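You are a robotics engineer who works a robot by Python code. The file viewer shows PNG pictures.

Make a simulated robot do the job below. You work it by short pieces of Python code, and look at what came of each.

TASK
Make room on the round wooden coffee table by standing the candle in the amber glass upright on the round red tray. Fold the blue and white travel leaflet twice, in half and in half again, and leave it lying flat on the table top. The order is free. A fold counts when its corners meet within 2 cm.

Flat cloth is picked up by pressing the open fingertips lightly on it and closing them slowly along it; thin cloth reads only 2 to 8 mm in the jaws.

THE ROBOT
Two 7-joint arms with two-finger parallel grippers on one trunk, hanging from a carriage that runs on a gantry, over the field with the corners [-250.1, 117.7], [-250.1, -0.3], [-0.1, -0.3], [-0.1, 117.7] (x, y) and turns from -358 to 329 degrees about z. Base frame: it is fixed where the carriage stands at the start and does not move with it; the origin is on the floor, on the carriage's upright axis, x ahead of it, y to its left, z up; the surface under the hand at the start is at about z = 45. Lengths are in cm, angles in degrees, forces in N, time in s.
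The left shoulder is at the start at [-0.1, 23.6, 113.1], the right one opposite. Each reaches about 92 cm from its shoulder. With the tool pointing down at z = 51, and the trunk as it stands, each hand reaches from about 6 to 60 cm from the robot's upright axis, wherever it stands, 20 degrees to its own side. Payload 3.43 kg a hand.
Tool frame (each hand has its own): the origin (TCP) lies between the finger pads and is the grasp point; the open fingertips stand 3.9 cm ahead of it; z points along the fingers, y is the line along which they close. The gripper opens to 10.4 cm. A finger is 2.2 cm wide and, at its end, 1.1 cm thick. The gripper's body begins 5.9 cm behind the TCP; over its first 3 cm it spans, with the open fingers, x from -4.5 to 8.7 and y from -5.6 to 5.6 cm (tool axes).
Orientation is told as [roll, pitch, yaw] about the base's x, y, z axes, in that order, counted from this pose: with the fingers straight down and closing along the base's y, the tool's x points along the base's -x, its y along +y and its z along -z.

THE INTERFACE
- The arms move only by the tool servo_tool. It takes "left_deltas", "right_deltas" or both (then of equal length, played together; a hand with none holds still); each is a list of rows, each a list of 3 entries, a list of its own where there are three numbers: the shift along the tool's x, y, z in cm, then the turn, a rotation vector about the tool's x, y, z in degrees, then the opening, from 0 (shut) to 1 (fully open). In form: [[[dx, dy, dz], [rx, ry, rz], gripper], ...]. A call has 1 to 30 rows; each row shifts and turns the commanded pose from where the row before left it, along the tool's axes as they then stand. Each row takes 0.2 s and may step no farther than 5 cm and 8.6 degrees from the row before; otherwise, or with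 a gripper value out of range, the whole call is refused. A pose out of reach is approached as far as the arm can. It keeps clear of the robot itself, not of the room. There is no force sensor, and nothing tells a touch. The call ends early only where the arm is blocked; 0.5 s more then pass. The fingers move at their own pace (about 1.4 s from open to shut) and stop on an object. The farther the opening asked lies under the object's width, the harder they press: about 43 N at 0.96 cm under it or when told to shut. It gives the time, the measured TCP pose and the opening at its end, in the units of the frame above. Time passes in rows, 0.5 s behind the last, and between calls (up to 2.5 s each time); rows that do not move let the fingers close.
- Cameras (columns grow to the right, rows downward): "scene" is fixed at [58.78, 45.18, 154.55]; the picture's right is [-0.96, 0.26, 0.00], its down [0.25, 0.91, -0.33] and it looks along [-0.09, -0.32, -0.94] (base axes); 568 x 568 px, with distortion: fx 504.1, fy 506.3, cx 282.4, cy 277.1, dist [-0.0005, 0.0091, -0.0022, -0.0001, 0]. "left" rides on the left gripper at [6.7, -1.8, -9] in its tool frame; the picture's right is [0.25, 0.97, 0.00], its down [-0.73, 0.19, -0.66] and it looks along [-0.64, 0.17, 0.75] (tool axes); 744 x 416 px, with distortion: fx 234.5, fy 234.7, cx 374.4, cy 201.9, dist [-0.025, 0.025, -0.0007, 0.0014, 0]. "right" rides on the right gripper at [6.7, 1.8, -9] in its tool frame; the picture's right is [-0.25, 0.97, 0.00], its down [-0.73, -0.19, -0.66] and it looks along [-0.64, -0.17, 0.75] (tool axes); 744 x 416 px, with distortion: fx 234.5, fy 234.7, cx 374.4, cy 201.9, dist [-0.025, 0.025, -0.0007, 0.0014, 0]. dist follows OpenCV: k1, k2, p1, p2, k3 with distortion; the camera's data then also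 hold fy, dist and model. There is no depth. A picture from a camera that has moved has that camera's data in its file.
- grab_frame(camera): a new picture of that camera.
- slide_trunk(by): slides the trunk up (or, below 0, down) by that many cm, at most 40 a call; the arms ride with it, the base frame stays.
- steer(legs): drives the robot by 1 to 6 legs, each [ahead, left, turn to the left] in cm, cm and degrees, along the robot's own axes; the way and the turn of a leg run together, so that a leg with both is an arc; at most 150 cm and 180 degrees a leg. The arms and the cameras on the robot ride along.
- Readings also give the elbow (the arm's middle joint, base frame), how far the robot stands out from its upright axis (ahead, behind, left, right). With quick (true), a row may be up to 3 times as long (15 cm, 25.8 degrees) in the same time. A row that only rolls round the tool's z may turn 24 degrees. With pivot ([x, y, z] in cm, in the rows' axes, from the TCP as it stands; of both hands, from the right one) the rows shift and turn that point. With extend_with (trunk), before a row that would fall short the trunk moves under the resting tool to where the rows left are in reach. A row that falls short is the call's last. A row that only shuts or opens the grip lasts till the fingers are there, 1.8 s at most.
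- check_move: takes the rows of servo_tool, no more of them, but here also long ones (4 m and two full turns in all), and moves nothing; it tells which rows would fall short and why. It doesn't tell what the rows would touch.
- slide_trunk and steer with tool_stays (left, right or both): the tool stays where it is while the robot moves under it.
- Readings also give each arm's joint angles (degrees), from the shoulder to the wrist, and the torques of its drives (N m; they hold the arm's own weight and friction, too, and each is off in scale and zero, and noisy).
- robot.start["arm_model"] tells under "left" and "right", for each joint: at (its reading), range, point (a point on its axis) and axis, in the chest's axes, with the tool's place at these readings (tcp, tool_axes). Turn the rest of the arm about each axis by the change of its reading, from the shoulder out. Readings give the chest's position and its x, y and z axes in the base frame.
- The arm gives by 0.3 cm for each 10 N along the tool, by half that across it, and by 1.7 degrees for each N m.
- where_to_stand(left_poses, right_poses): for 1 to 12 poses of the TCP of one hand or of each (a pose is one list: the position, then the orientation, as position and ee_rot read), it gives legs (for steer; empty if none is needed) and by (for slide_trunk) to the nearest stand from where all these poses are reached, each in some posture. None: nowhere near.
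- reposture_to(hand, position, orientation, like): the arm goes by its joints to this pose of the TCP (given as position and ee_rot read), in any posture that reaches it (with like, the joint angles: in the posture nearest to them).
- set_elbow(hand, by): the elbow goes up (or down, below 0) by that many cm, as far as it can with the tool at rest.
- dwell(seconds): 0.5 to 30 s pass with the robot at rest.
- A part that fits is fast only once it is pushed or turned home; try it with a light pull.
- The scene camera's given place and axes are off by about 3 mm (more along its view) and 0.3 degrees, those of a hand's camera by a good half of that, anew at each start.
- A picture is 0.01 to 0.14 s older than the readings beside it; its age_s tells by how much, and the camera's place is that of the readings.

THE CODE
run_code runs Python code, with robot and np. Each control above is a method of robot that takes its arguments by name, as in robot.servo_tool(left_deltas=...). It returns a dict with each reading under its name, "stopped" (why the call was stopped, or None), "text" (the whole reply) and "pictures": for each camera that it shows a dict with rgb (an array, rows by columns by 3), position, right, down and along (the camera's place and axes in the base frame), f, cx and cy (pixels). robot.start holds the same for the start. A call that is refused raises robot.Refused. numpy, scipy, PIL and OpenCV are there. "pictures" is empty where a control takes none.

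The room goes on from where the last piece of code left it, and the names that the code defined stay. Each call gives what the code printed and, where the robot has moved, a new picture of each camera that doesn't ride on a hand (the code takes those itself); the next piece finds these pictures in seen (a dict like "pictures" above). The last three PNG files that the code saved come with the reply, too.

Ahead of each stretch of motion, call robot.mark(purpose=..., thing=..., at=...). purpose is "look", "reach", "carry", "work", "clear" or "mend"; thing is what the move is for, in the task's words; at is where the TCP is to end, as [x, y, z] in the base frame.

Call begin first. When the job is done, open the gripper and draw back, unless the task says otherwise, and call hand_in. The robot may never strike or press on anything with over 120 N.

Request:
begin()

```text
The code runs in /workdir/runs/start0.
time: 0.0
left_position: [32.44, 23.96, 77.93]
left_ee_rot: [-0.1, 0.0, 0.0]
left_opening: 10.4
left_joint angles: [0.5, -51.4, 70.4, 92.8, 58.4, -145.8, 57.9]
left_joint torques: [-0.42, 5.62, 14.18, 9.66, -0.1, 0.03, -0.03]
left_elbow: [-4.1, 23.71, 88.82]
right_position: [39.07, -10.15, 80.09]
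right_ee_rot: [0.0, -0.1, 0.1]
right_opening: 10.4
right_joint angles: [-18.9, -35.8, 82.1, 64.8, 57.1, -144.2, 76.0]
right_joint torques: [0.06, 7.88, 20.43, 12.6, 0.06, 0.0, -0.02]
right_elbow: [4.37, -21.95, 91.46]
trunk travel left (down, up): [-14.5, 49.5]
robot x, y, heading: [-0.14, 0.25, 0.1]
stands out: [44.7, 20.0, 30.7, 34.0]
chest position: [-0.04, 0.05, 113.15]
chest axes: [[1.0, 0.0, 0.0], [0.0, 1.0, 0.0], [0.0, 0.0, 1.0]]
at 0 s; pictures: scene
```

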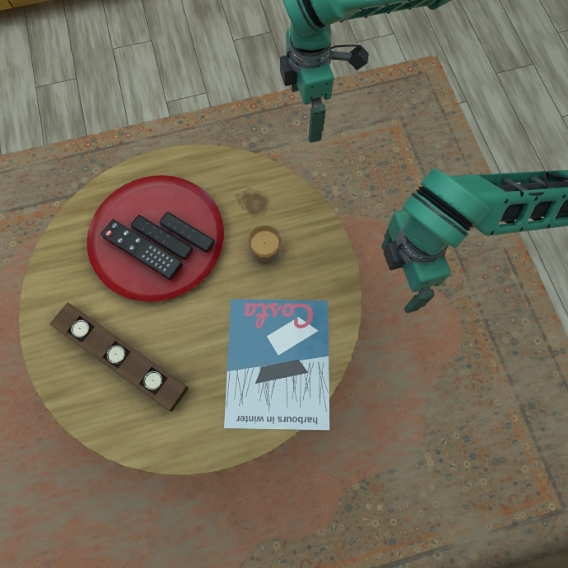

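```python
from PIL import Image
import cv2, json
print(robot.start.keys())
print({k:v for k,v in robot.start.items() if k not in('pictures','text')})
P={}
for c in ['scene','left','right']:
    r=robot.grab_frame(camera=c)
    p=r['pictures'][c]; P[c]=p
    print(c,{k:v for k,v in p.items() if k!='rgb'})
Image.fromarray(P['scene']['rgb']).resize((1420,1420),Image.BICUBIC).save('s.png')
Image.fromarray(P['left']['rgb']).resize((1488,832),Image.BICUBIC).save('l.png')
Image.fromarray(P['right']['rgb']).resize((1488,832),Image.BICUBIC).save('r.png')
```

```text
dict_keys(['stopped', 'text', 'time', 'left_position', 'left_ee_rot', 'left_opening', 'left_joint angles', 'left_joint torques', 'left_elbow', 'right_position', 'right_ee_rot', 'right_opening', 'right_joint angles', 'right_joint torques', 'right_elbow', 'trunk travel left (down, up)', 'robot x, y, heading', 'stands out', 'chest position', 'chest axes', 'pictures', 'arm_model'])
{'stopped': None, 'time': 0.0, 'left_position': [32.44, 23.96, 77.93], 'left_ee_rot': [-0.1, 0.0, 0.0], 'left_opening': 10.4, 'left_joint angles': [0.5, -51.4, 70.4, 92.8, 58.4, -145.8, 57.9], 'left_joint torques': [-0.42, 5.62, 14.18, 9.66, -0.1, 0.03, -0.03], 'left_elbow': [-4.1, 23.71, 88.82], 'right_position': [39.07, -10.15, 80.09], 'right_ee_rot': [0.0, -0.1, 0.1], 'right_opening': 10.4, 'right_joint angles': [-18.9, -35.8, 82.1, 64.8, 57.1, -144.2, 76.0], 'right_joint torques': [0.06, 7.88, 20.43, 12.6, 0.06, 0.0, -0.02], 'right_elbow': [4.37, -21.95, 91.46], 'trunk travel left (down, up)': [-14.5, 49.5], 'robot x, y, heading': [-0.14, 0.25, 0.1], 'stands out': [44.7, 20.0, 30.7, 34.0], 'chest position': [-0.04, 0.05, 113.15], 'chest axes': [[1.0, 0.0, 0.0], [0.0, 1.0, 0.0], [0.0, 0.0, 1.0]], 'arm_model': {'left': {'at': [0.54, -51.45,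 70.42, 92.76, 58.43, -145.84, 57.91], 'range': [[-107.0, 107.0], [-66.0, 124.0], [-26.0, 95.0], [2.0, 147.0], [-164.0, 164.0], [-164.0, 164.0], [-172.0, 172.0]], 'point': [[0.0, 23.59, 10.28], [0.0, 23.59, 0.0], [-12.65, 23.47, -10.08], [-3.84, 23.56, -24.15], [8.74, 23.67, -23.17], [32.53, 23.9, -13.69], [32.53, 23.9, -20.69]], 'axis': [[0.0, 0.0, 1.0], [0.0094, -1.0, 0.0], [0.0094, -1.0, 0.0], [0.0094, -1.0, 0.0], [-0.9289, -0.0087, -0.3703], [-0.7336, -0.4602, 0.5001], [-0.0001, -0.0001, 1.0]], 'slides': [False, False, False, False, False, False, False], 'tcp': [32.53, 23.9, -35.13], 'tool_axes': [[-1.0, -0.0002, -0.0001], [-0.0002, 1.0, 0.0001], [0.0001, 0.0001, -1.0]]}, 'right': {'at': [-18.92, -35.83, 82.08, 64.75, 57.08, -144.18, 75.98], 'range': [[-107.0, 107.0], [-66.0, 124.0], [-26.0, 95.0], [2.0, 147.0], [-164.0, 164.0], [-164.0, 164.0], [-172.0, 172.0]], 'point': [[0.0, -23.59, 10.28], [0.0, -23.59, 0.0], [-8.95, -26.66, -13.11], [4.55, -22.03, -21.58], [16.47, -17.95, -20.76], [39.08, -10.2, -11.58], [39.09, -10.2, -18.58]], 'axis': [[0.0, 0.0, -1.0], [0.3242, -0.946, 0.0], [0.3242, -0.946, 0.0], [0.3242, -0.946, 0.0], [0.8831, 0.3027, 0.3584], [0.8408, -0.2093, -0.4993], [0.0009, -0.0006, -1.0]], 'slides': [False, False, False, False, False, False, False], 'tcp': [39.1, -10.21, -33.03], 'tool_axes': [[-1.0, -0.0009, -0.0009], [-0.0009, 1.0, -0.0006], [0.0009, -0.0006, -1.0]]}}}
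scene {'position': array([ 58.78,  45.18, 154.55]), 'right': array([-0.9644,  0.2645,  0.    ]), 'down': array([ 0.2498,  0.911 , -0.3281]), 'along': array([-0.0868, -0.3164, -0.9446]), 'f': 504.1, 'cx': 282.4, 'cy': 277.1, 'fy': 506.3, 'dist': array([-0.0005,  0.0091, -0.0022, -0.0001,  0.    ]), 'model': 'radial', 'age_s': 0.044}
left {'position': array([25.69, 22.37, 86.97]), 'right': array([-2.521e-01,  9.677e-01,  2.000e-04]), 'down': array([0.7293, 0.1898, 0.6574]), 'along': array([ 0.6361,  0.1658, -0.7536]), 'f': 234.5, 'cx': 374.4, 'cy': 201.9, 'fy': 234.7, 'dist': array([-0.025 ,  0.025 , -0.0007,  0.0014,  0.    ]), 'model': 'radial', 'age_s': 0.039}
right {'position': array([32.36, -8.46, 88.96]), 'right': array([0.2531, 0.9674, 0.001 ]), 'down': array([ 0.7285, -0.1912,  0.6578]), 'along': array([ 0.6366, -0.1656, -0.7532]), 'f': 234.5, 'cx': 374.4, 'cy': 201.9, 'fy': 234.7, 'dist': array([-0.025 ,  0.025 , -0.0007,  0.0014,  0.    ]), 'model': 'radial', 'age_s': 0.029}
at 0 s; pictures: s.png, l.png, r.png
```

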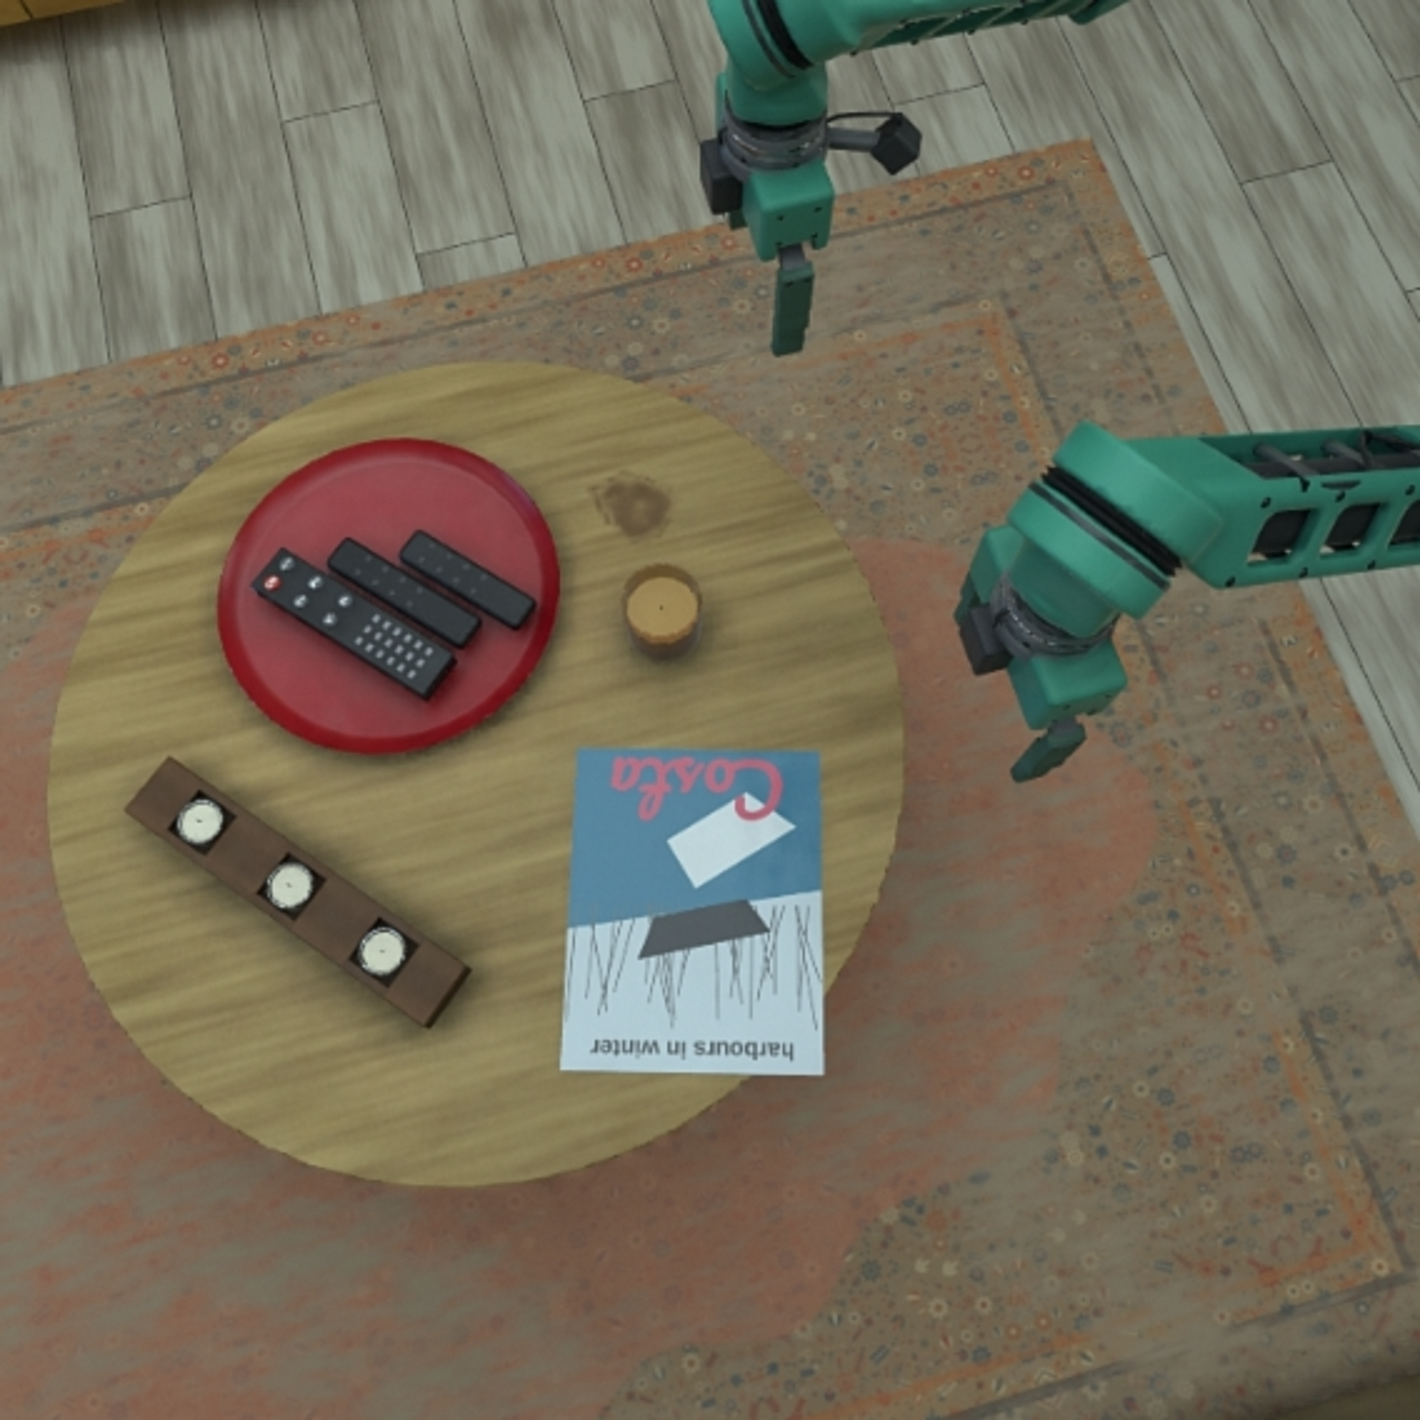

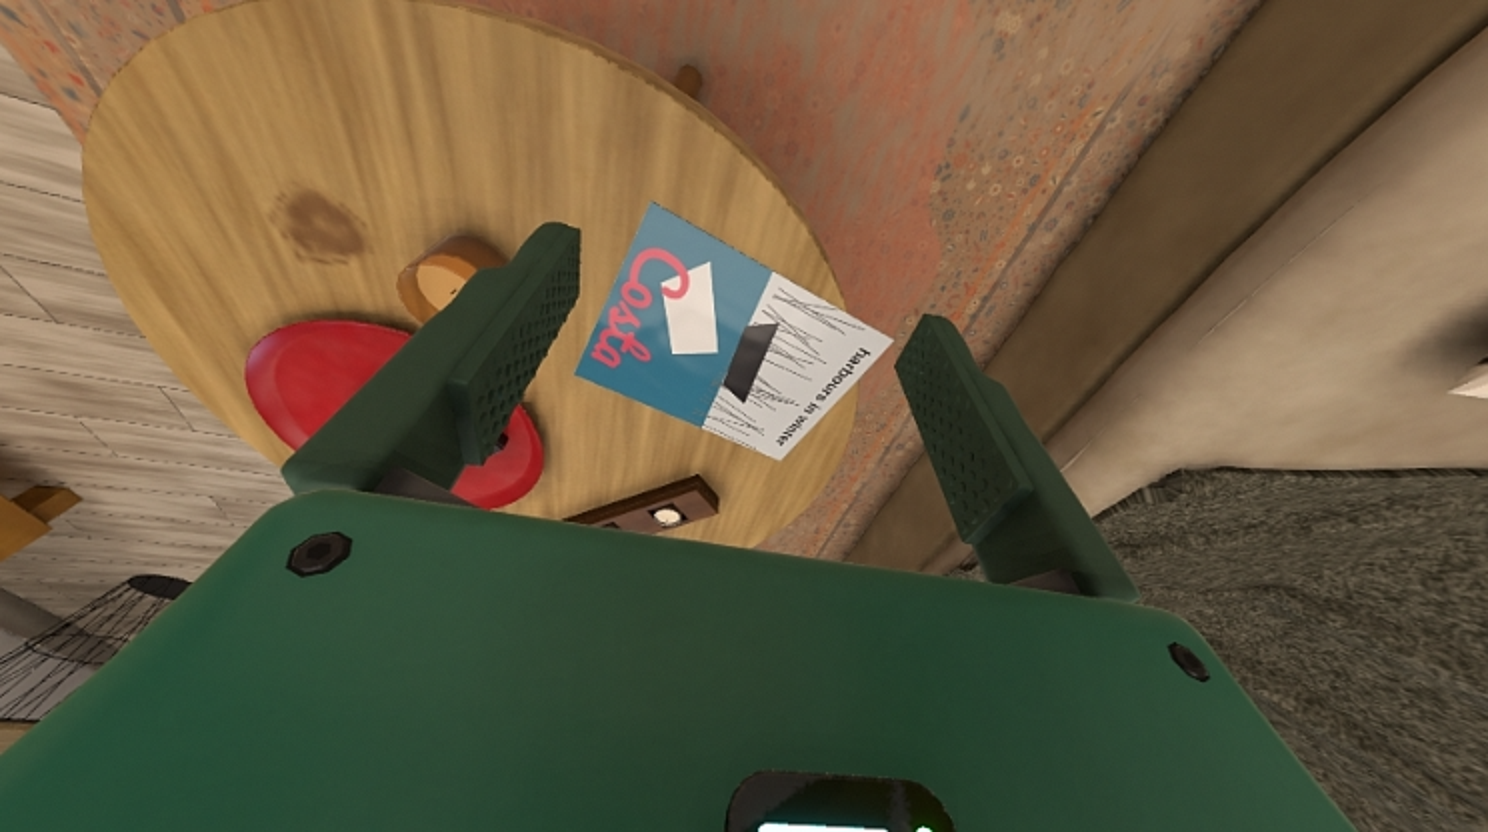

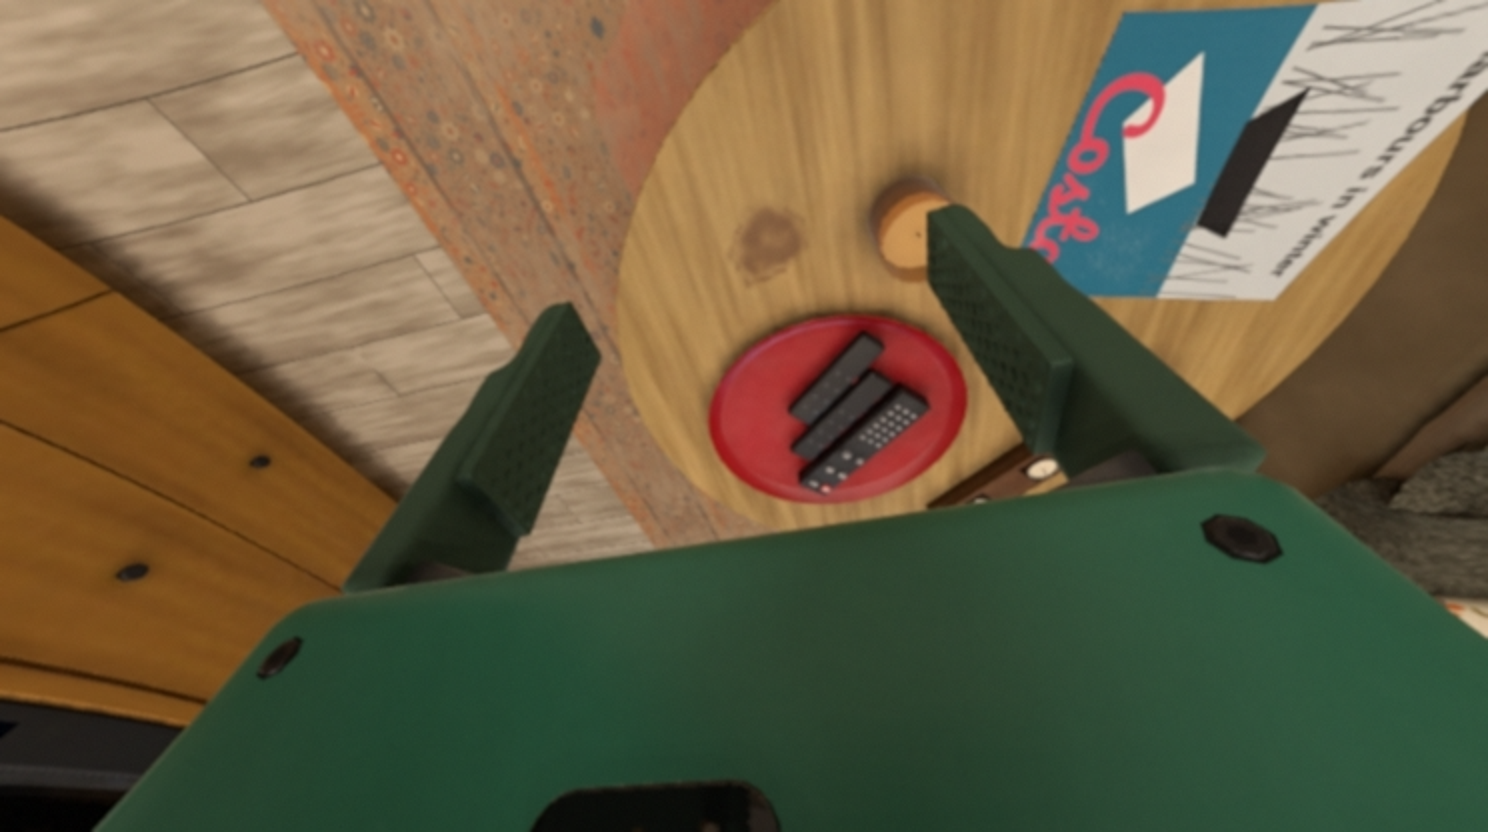

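```python
from scipy.spatial.transform import Rotation as Rot
def K(p): return np.array([[p['f'],0,p['cx']],[0,p['fy'],p['cy']],[0,0,1.]])
def camR(p):
    M=np.array([p['right'],p['down'],p['along']],float).T
    U,S,V=np.linalg.svd(M); return U@V
def ray(p,u,v):
    x=cv2.undistortPoints(np.array([[[u,v]]],float),K(p),np.array(p['dist'],float))[0,0]
    d=camR(p)@np.array([x[0],x[1],1]); return np.array(p['position'],float),d/np.linalg.norm(d)
def onz(p,u,v,z):
    o,d=ray(p,u,v); return o+d*(z-o[2])/d[2]
def proj(p,X):
    X=np.atleast_2d(np.array(X,float)); Xc=(X-p['position'])@camR(p)
    return cv2.projectPoints(Xc,np.zeros(3),np.zeros(3),K(p),np.array(p['dist'],float))[0][:,0]
def tri(obs):
    A=np.zeros((3,3));b=np.zeros(3);rs=[]
    for p,u,v in obs:
        o,d=ray(p,u,v);M=np.eye(3)-np.outer(d,d);A+=M;b+=M@o;rs.append((o,M))
    X=np.linalg.solve(A,b); return X,[round(float(np.linalg.norm(M@(X-o))),2) for o,M in rs]
def up(u,v,s): return ((u+.5)/s-.5,(v+.5)/s-.5)
S,L,R=P['scene'],P['left'],P['right']
np.set_printoptions(precision=2,suppress=True)
for nm,s,l,r in [('A',(819,751),(653,202),(1123,14)),('B',(578,747),(576,375),None),('C',(560,1070),(780,461),(1275,299)),('D',(824,1075),(893,341),None),
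   ('w1',(746,793),(662,283),(1121,124)),('w2',(796,827),(710,262),(1203,51)),('w3',(696,888),(718,353),(1195,183)),('w4',(667,841),(672,354),(1127,214)),
   ('wick',(661,607),(454,291),(918,234))]:
    o=[(S,*up(*s,2.5)),(L,*up(*l,2))]
    if r:o.append((R,*up(*r,2)))
    print(nm,tri(o), onz(S,*up(*s,2.5),45),onz(L,*up(*l,2),45), onz(R,*up(*r,2),45) if r else None)
def crop(p,box,s,name):
    im=Image.fromarray(p['rgb']).crop(box); im.resize((int(im.width*s),int(im.height*s)),Image.BICUBIC).save(name)
crop(S,(70,150,310,320),6,'a.png')
crop(L,(160,80,480,260),4.5,'b.png')
crop(R,(330,60,520,270),6,'c.png')
```

```text
A (array([40.49, 17.08, 45.39]), [0.49, 0.65, 0.21]) [40.36 16.47 45.  ] [40.75 17.67 45.  ] [40.45 17.08 45.  ]
B (array([61.27, 11.18, 45.84]), [0.55, 0.55]) [61.33 10.33 45.  ] [61.81 11.53 45.  ] None
C (array([69.13, 37.53, 45.52]), [0.29, 0.32, 0.16]) [69.3  37.22 45.  ] [69.75 38.07 45.  ] [69.38 37.9  45.  ]
D (array([48.17, 43.54, 45.97]), [0.12, 0.12]) [48.16 43.43 45.  ] [48.63 44.15 45.  ] None
w1 (array([47.88, 18.95, 45.26]), [0.4, 0.54, 0.21]) [47.81 18.48 45.  ] [48.15 19.46 45.  ] [47.84 18.89 45.  ]
w2 (array([44.45, 23.07, 45.53]), [0.32, 0.49, 0.25]) [44.38 22.64 45.  ] [44.88 23.55 45.  ] [44.41 23.21 45.  ]
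w3 (array([54.36, 25.96, 45.58]), [0.33, 0.44, 0.18]) [54.36 25.52 45.  ] [54.83 26.46 45.  ] [54.52 26.21 45.  ]
w4 (array([55.77, 21.23, 45.45]), [0.3, 0.43, 0.18]) [55.75 20.83 45.  ] [56.22 21.64 45.  ] [55.88 21.34 45.  ]
wick (array([50.95,  1.56, 49.56]), [0.54, 0.52, 0.2]) [50.6  -0.94 45.  ] [54.14 -0.37 45.  ] [52.86  2.74 45.  ]
at 0 s; pictures: a.png, b.png, c.png
```

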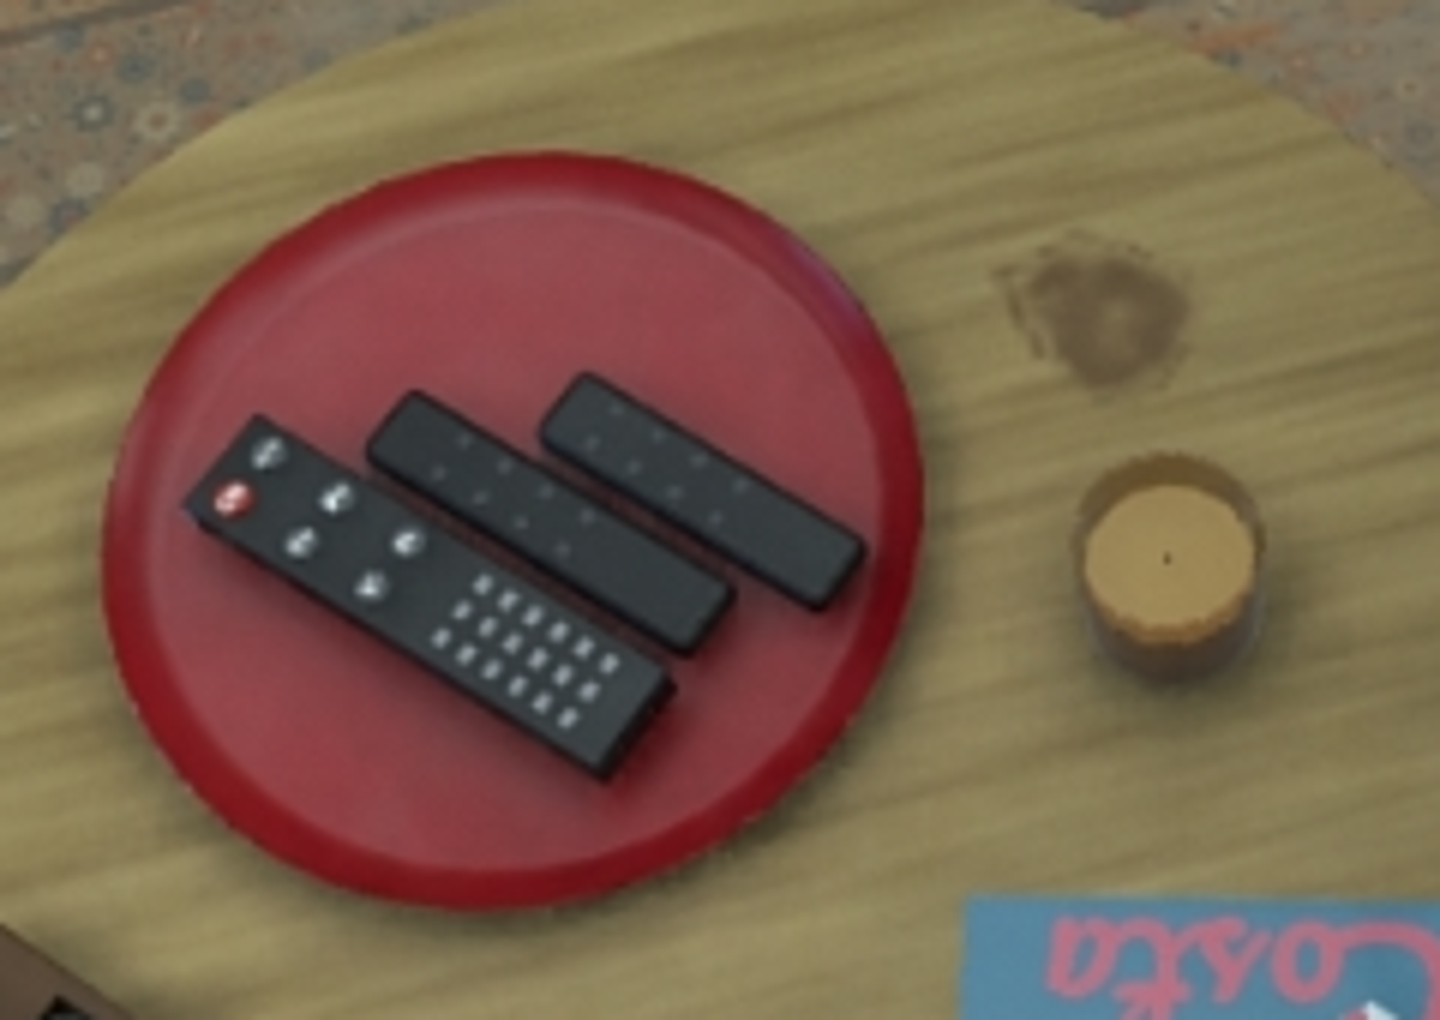

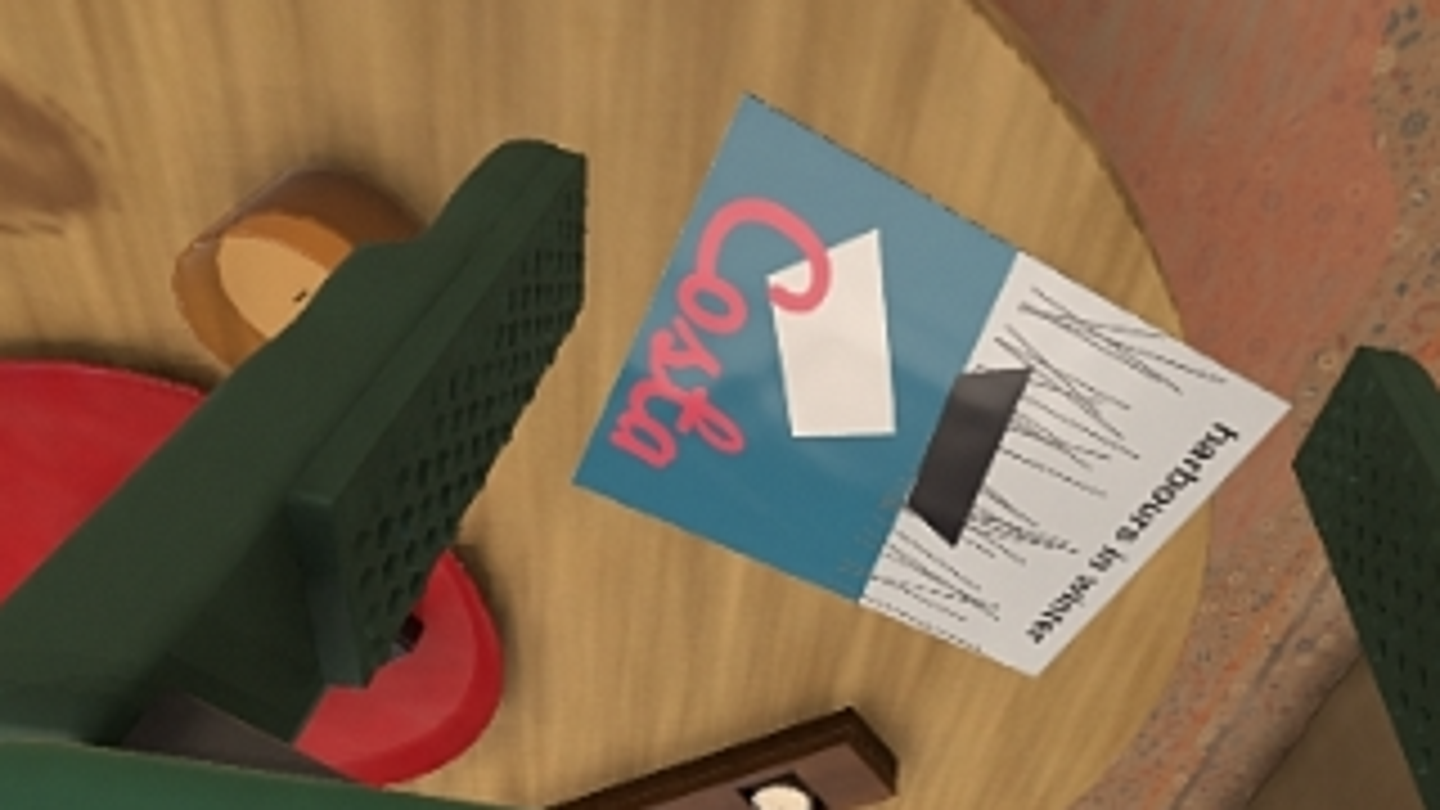

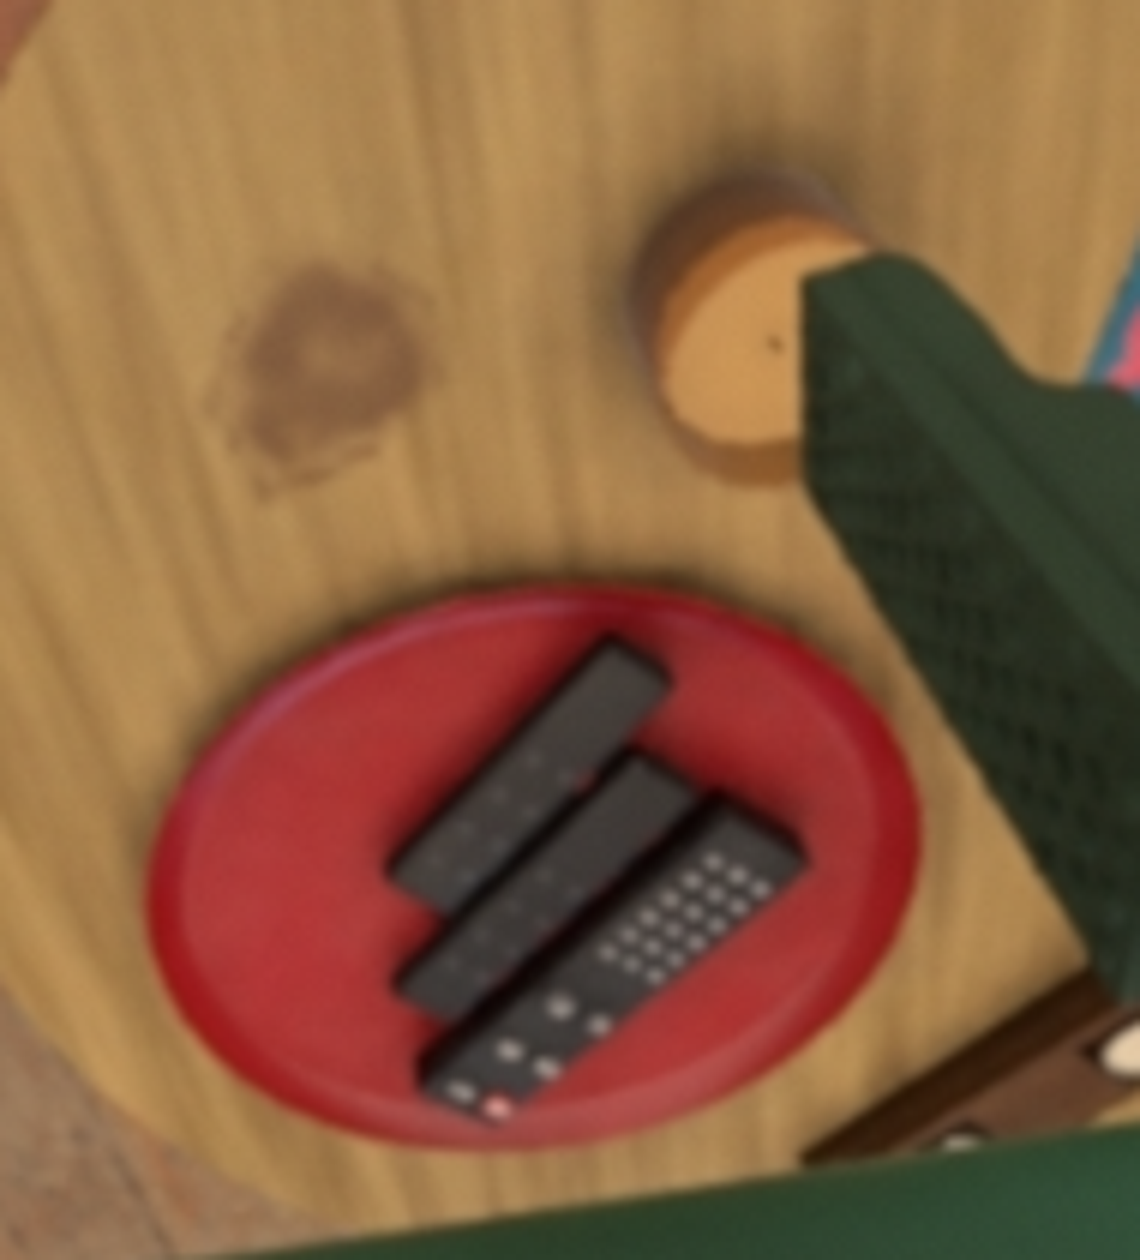

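```python
from PIL import ImageDraw
def topmap(p,z,x0,x1,y0,y1,s,name=None,grid=5,pts=None):
    # image: right = +x, up = +y
    xs=x0+(np.arange(int((x1-x0)*s))+.5)/s; ys=y1-(np.arange(int((y1-y0)*s))+.5)/s
    X,Y=np.meshgrid(xs,ys); W=np.stack([X,Y,np.full_like(X,z)],-1).reshape(-1,3)
    Xc=(W-p['position'])@camR(p); bad=Xc[:,2]<0.5
    xn=Xc[:,0]/Xc[:,2]; yn=Xc[:,1]/Xc[:,2]; k1,k2,p1,p2,k3=p['dist']; r2=xn*xn+yn*yn
    f=1+k1*r2+k2*r2*r2+k3*r2**3
    u=(xn*f+2*p1*xn*yn+p2*(r2+2*xn*xn))*p['f']+p['cx']; v=(yn*f+p1*(r2+2*yn*yn)+2*p2*xn*yn)*p['fy']+p['cy']
    u[bad]=-1e4; u=np.clip(u,-1e4,1e4); v=np.clip(v,-1e4,1e4)
    im=cv2.remap(np.ascontiguousarray(p['rgb']),u.reshape(X.shape).astype(np.float32),v.reshape(X.shape).astype(np.float32),cv2.INTER_CUBIC)
    I=Image.fromarray(im); 
    if grid:
        d=ImageDraw.Draw(I,'RGBA')
        for x in range(int(np.ceil(x0/grid)*grid),int(x1)+1,grid):
            d.line([((x-x0)*s,0),((x-x0)*s,I.height)],fill=(255,255,0,70)); d.text(((x-x0)*s+2,2),str(x),fill=(255,255,255,255))
        for y in range(int(np.ceil(y0/grid)*grid),int(y1)+1,grid):
            d.line([(0,(y1-y)*s),(I.width,(y1-y)*s)],fill=(255,255,0,70)); d.text((2,(y1-y)*s+2),str(y),fill=(255,255,255,255))
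    if pts is not None:
        d=ImageDraw.Draw(I)
        for q in pts:
            a,b=(q[0]-x0)*s,(y1-q[1])*s; d.ellipse([a-3,b-3,a+3,b+3],outline=(0,255,0))
    if name:I.save(name)
    return I
topmap(S,45.4,25,115,-30,55,15,'a.png')
topmap(L,45.4,25,115,-30,55,15,'b.png')
topmap(R,45.4,25,115,-30,55,15,'c.png')
```

```text
at 0 s; pictures: a.png, b.png, c.png
```

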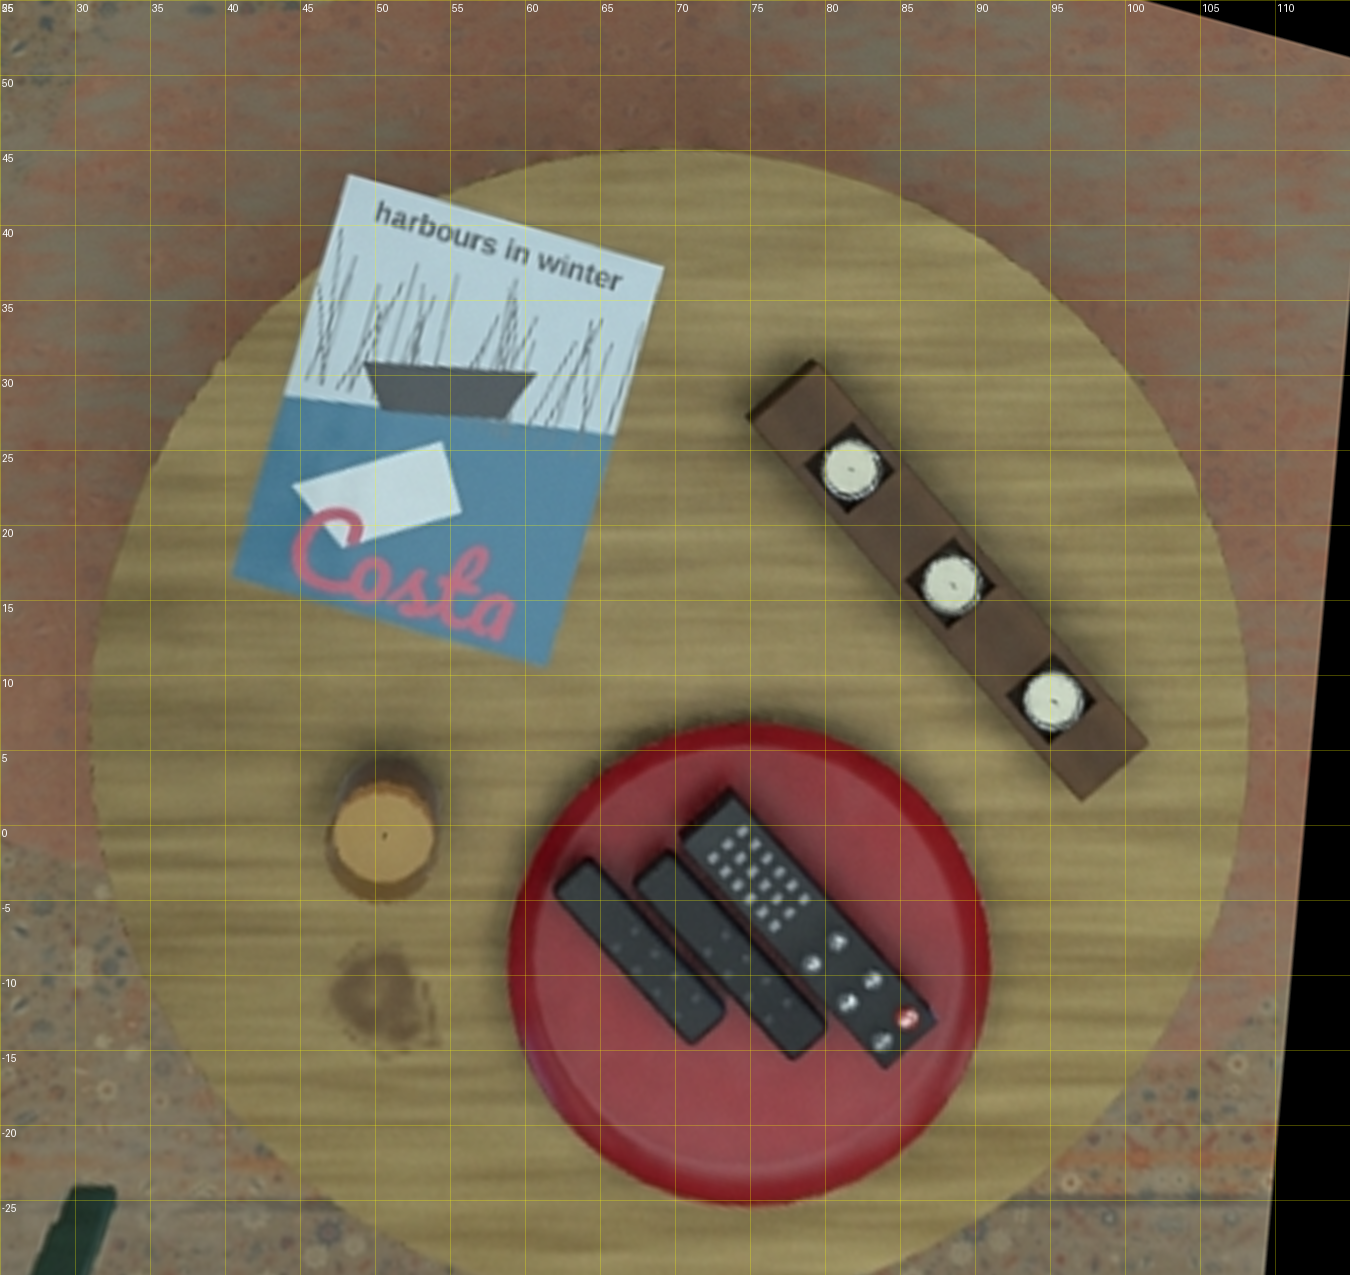

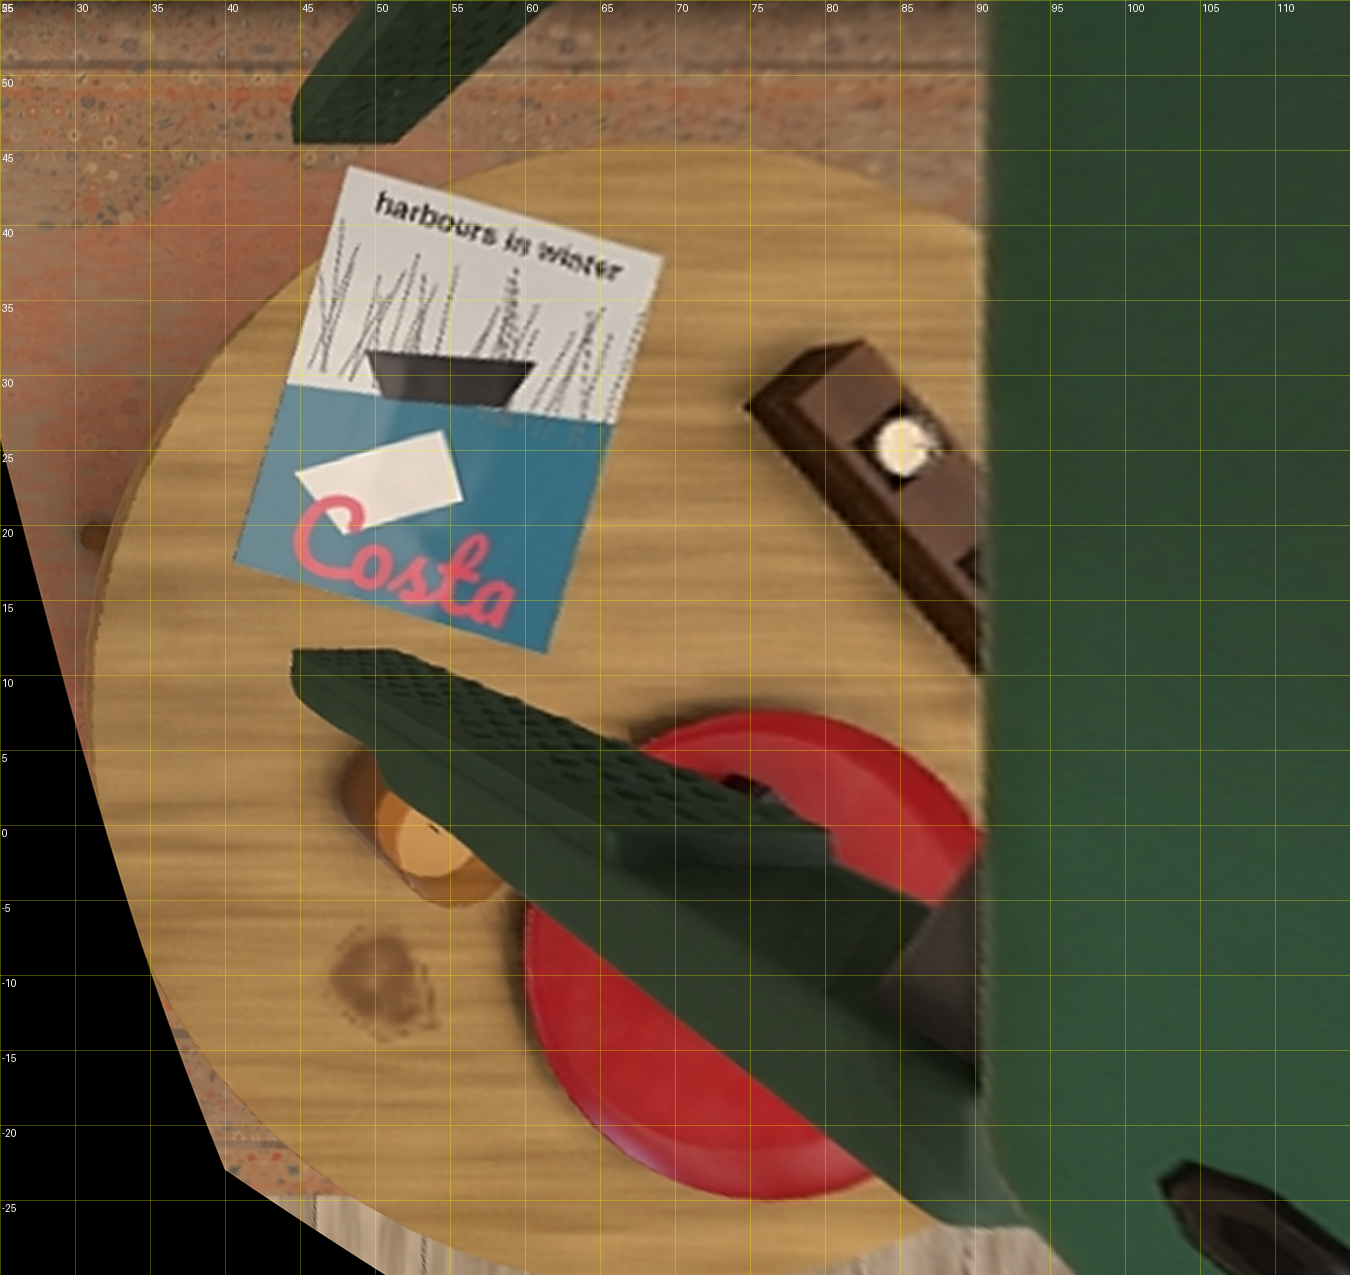

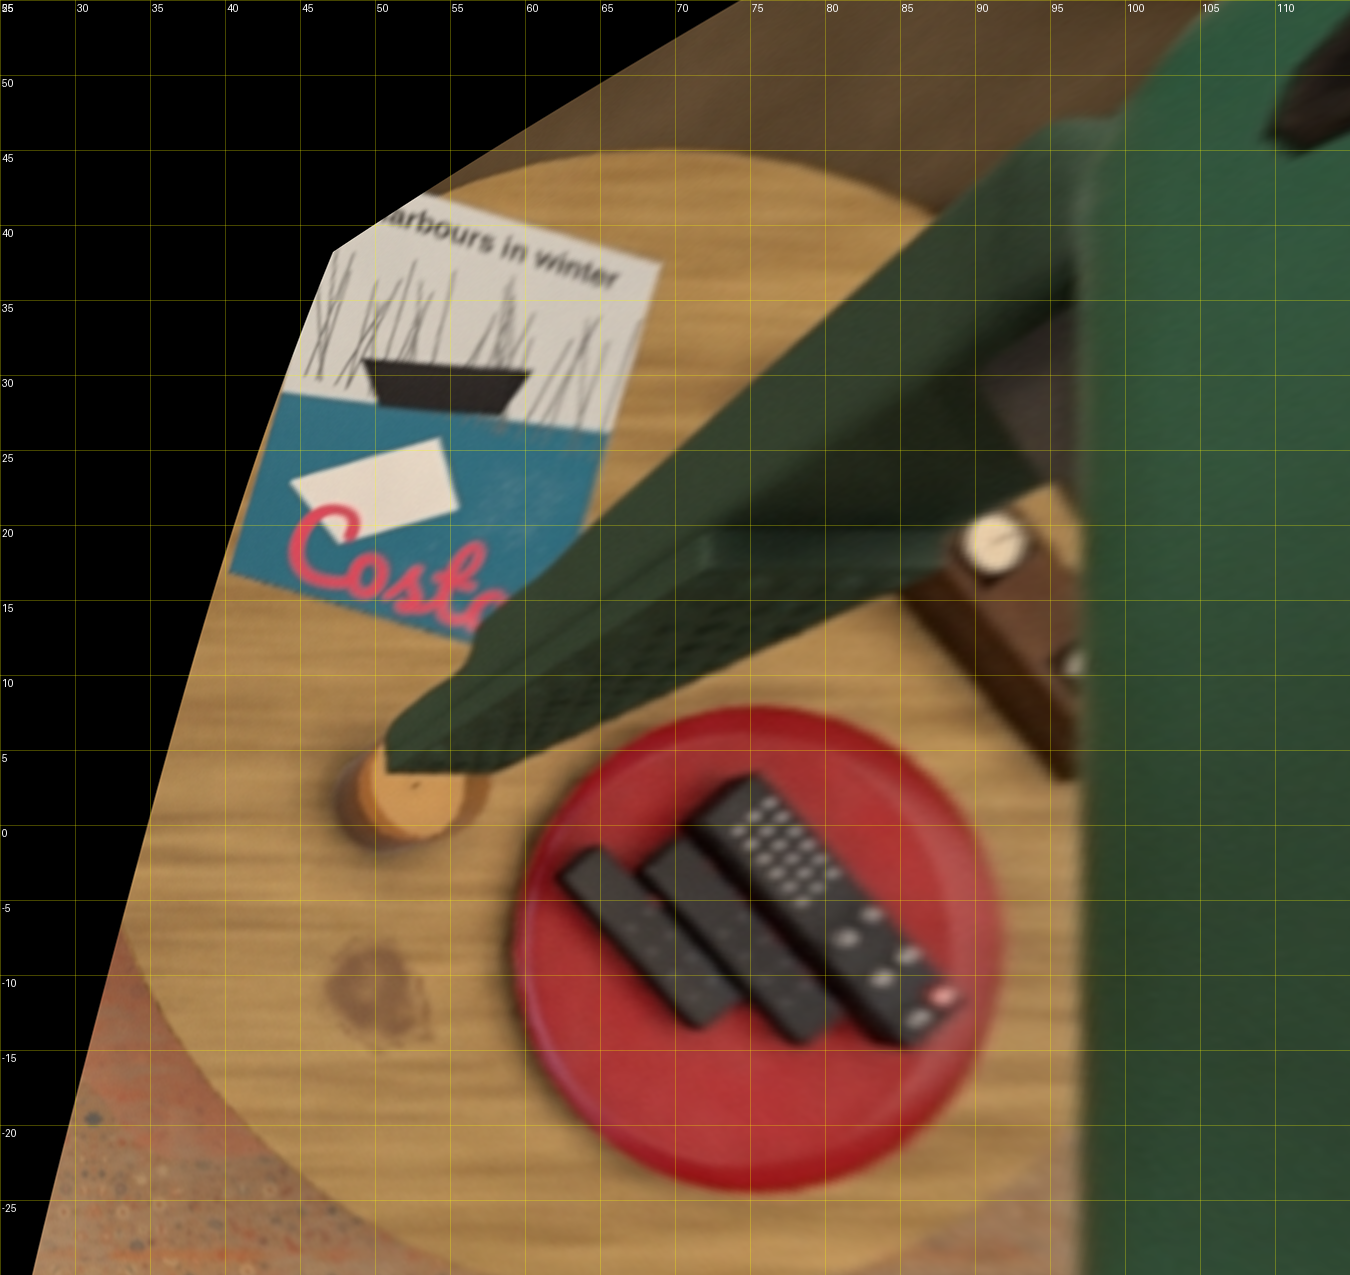

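```python
from scipy.optimize import least_squares
def avgframe(c,n=6):
    ps=[robot.grab_frame(camera=c)['pictures'][c] for i in range(n)]
    p=dict(ps[0]); p['rgb']=np.mean([q['rgb'].astype(float) for q in ps],0).round().astype(np.uint8); return p
S0,L0,R0=avgframe('scene'),avgframe('left'),avgframe('right')
def circ(c,r,z,n=72):
    t=np.linspace(0,2*np.pi,n); return np.c_[c[0]+r*np.cos(t),c[1]+r*np.sin(t),np.full(n,z)]
def overlay(p,box,s,curves,name=None):
    im=Image.fromarray(p['rgb']).crop(box); im=im.resize((int(im.width*s),int(im.height*s)),Image.BICUBIC); d=ImageDraw.Draw(im)
    for c in curves:
        q=proj(p,c)
        for u,v in q:
            a,b=(u+.5-box[0])*s,(v+.5-box[1])*s; d.ellipse([a-1,b-1,a+1,b+1],fill=(0,255,0))
    if name: im.save(name)
    return im
def hcat(ims,name):
    W=sum(i.width for i in ims);H=max(i.height for i in ims);o=Image.new('RGB',(W,H));x=0
    for i in ims:o.paste(i,(x,0));x+=i.width
    o.save(name)
cs=[circ((50.8,1.5),3.6,45.3,36),circ((50.8,1.5),3.6,52.3,36)]
hcat([overlay(S0,(240,218,290,272),10,cs),overlay(L0,(192,110,262,170),9,cs),overlay(R0,(425,82,490,148),8,cs)],'a.png')
I=topmap(L0,45.4,38,72,8,46,30,grid=0); a=np.array(I).astype(float); g=a.mean(2); 
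hp=g-cv2.GaussianBlur(g,(0,0),40); Image.fromarray(np.clip(128+hp*7,0,255).astype(np.uint8)).save('b.png')
crop(L0,(280,90,460,240),8,'c.png')
```

```text
at 0 s; pictures: a.png, b.png, c.png
```

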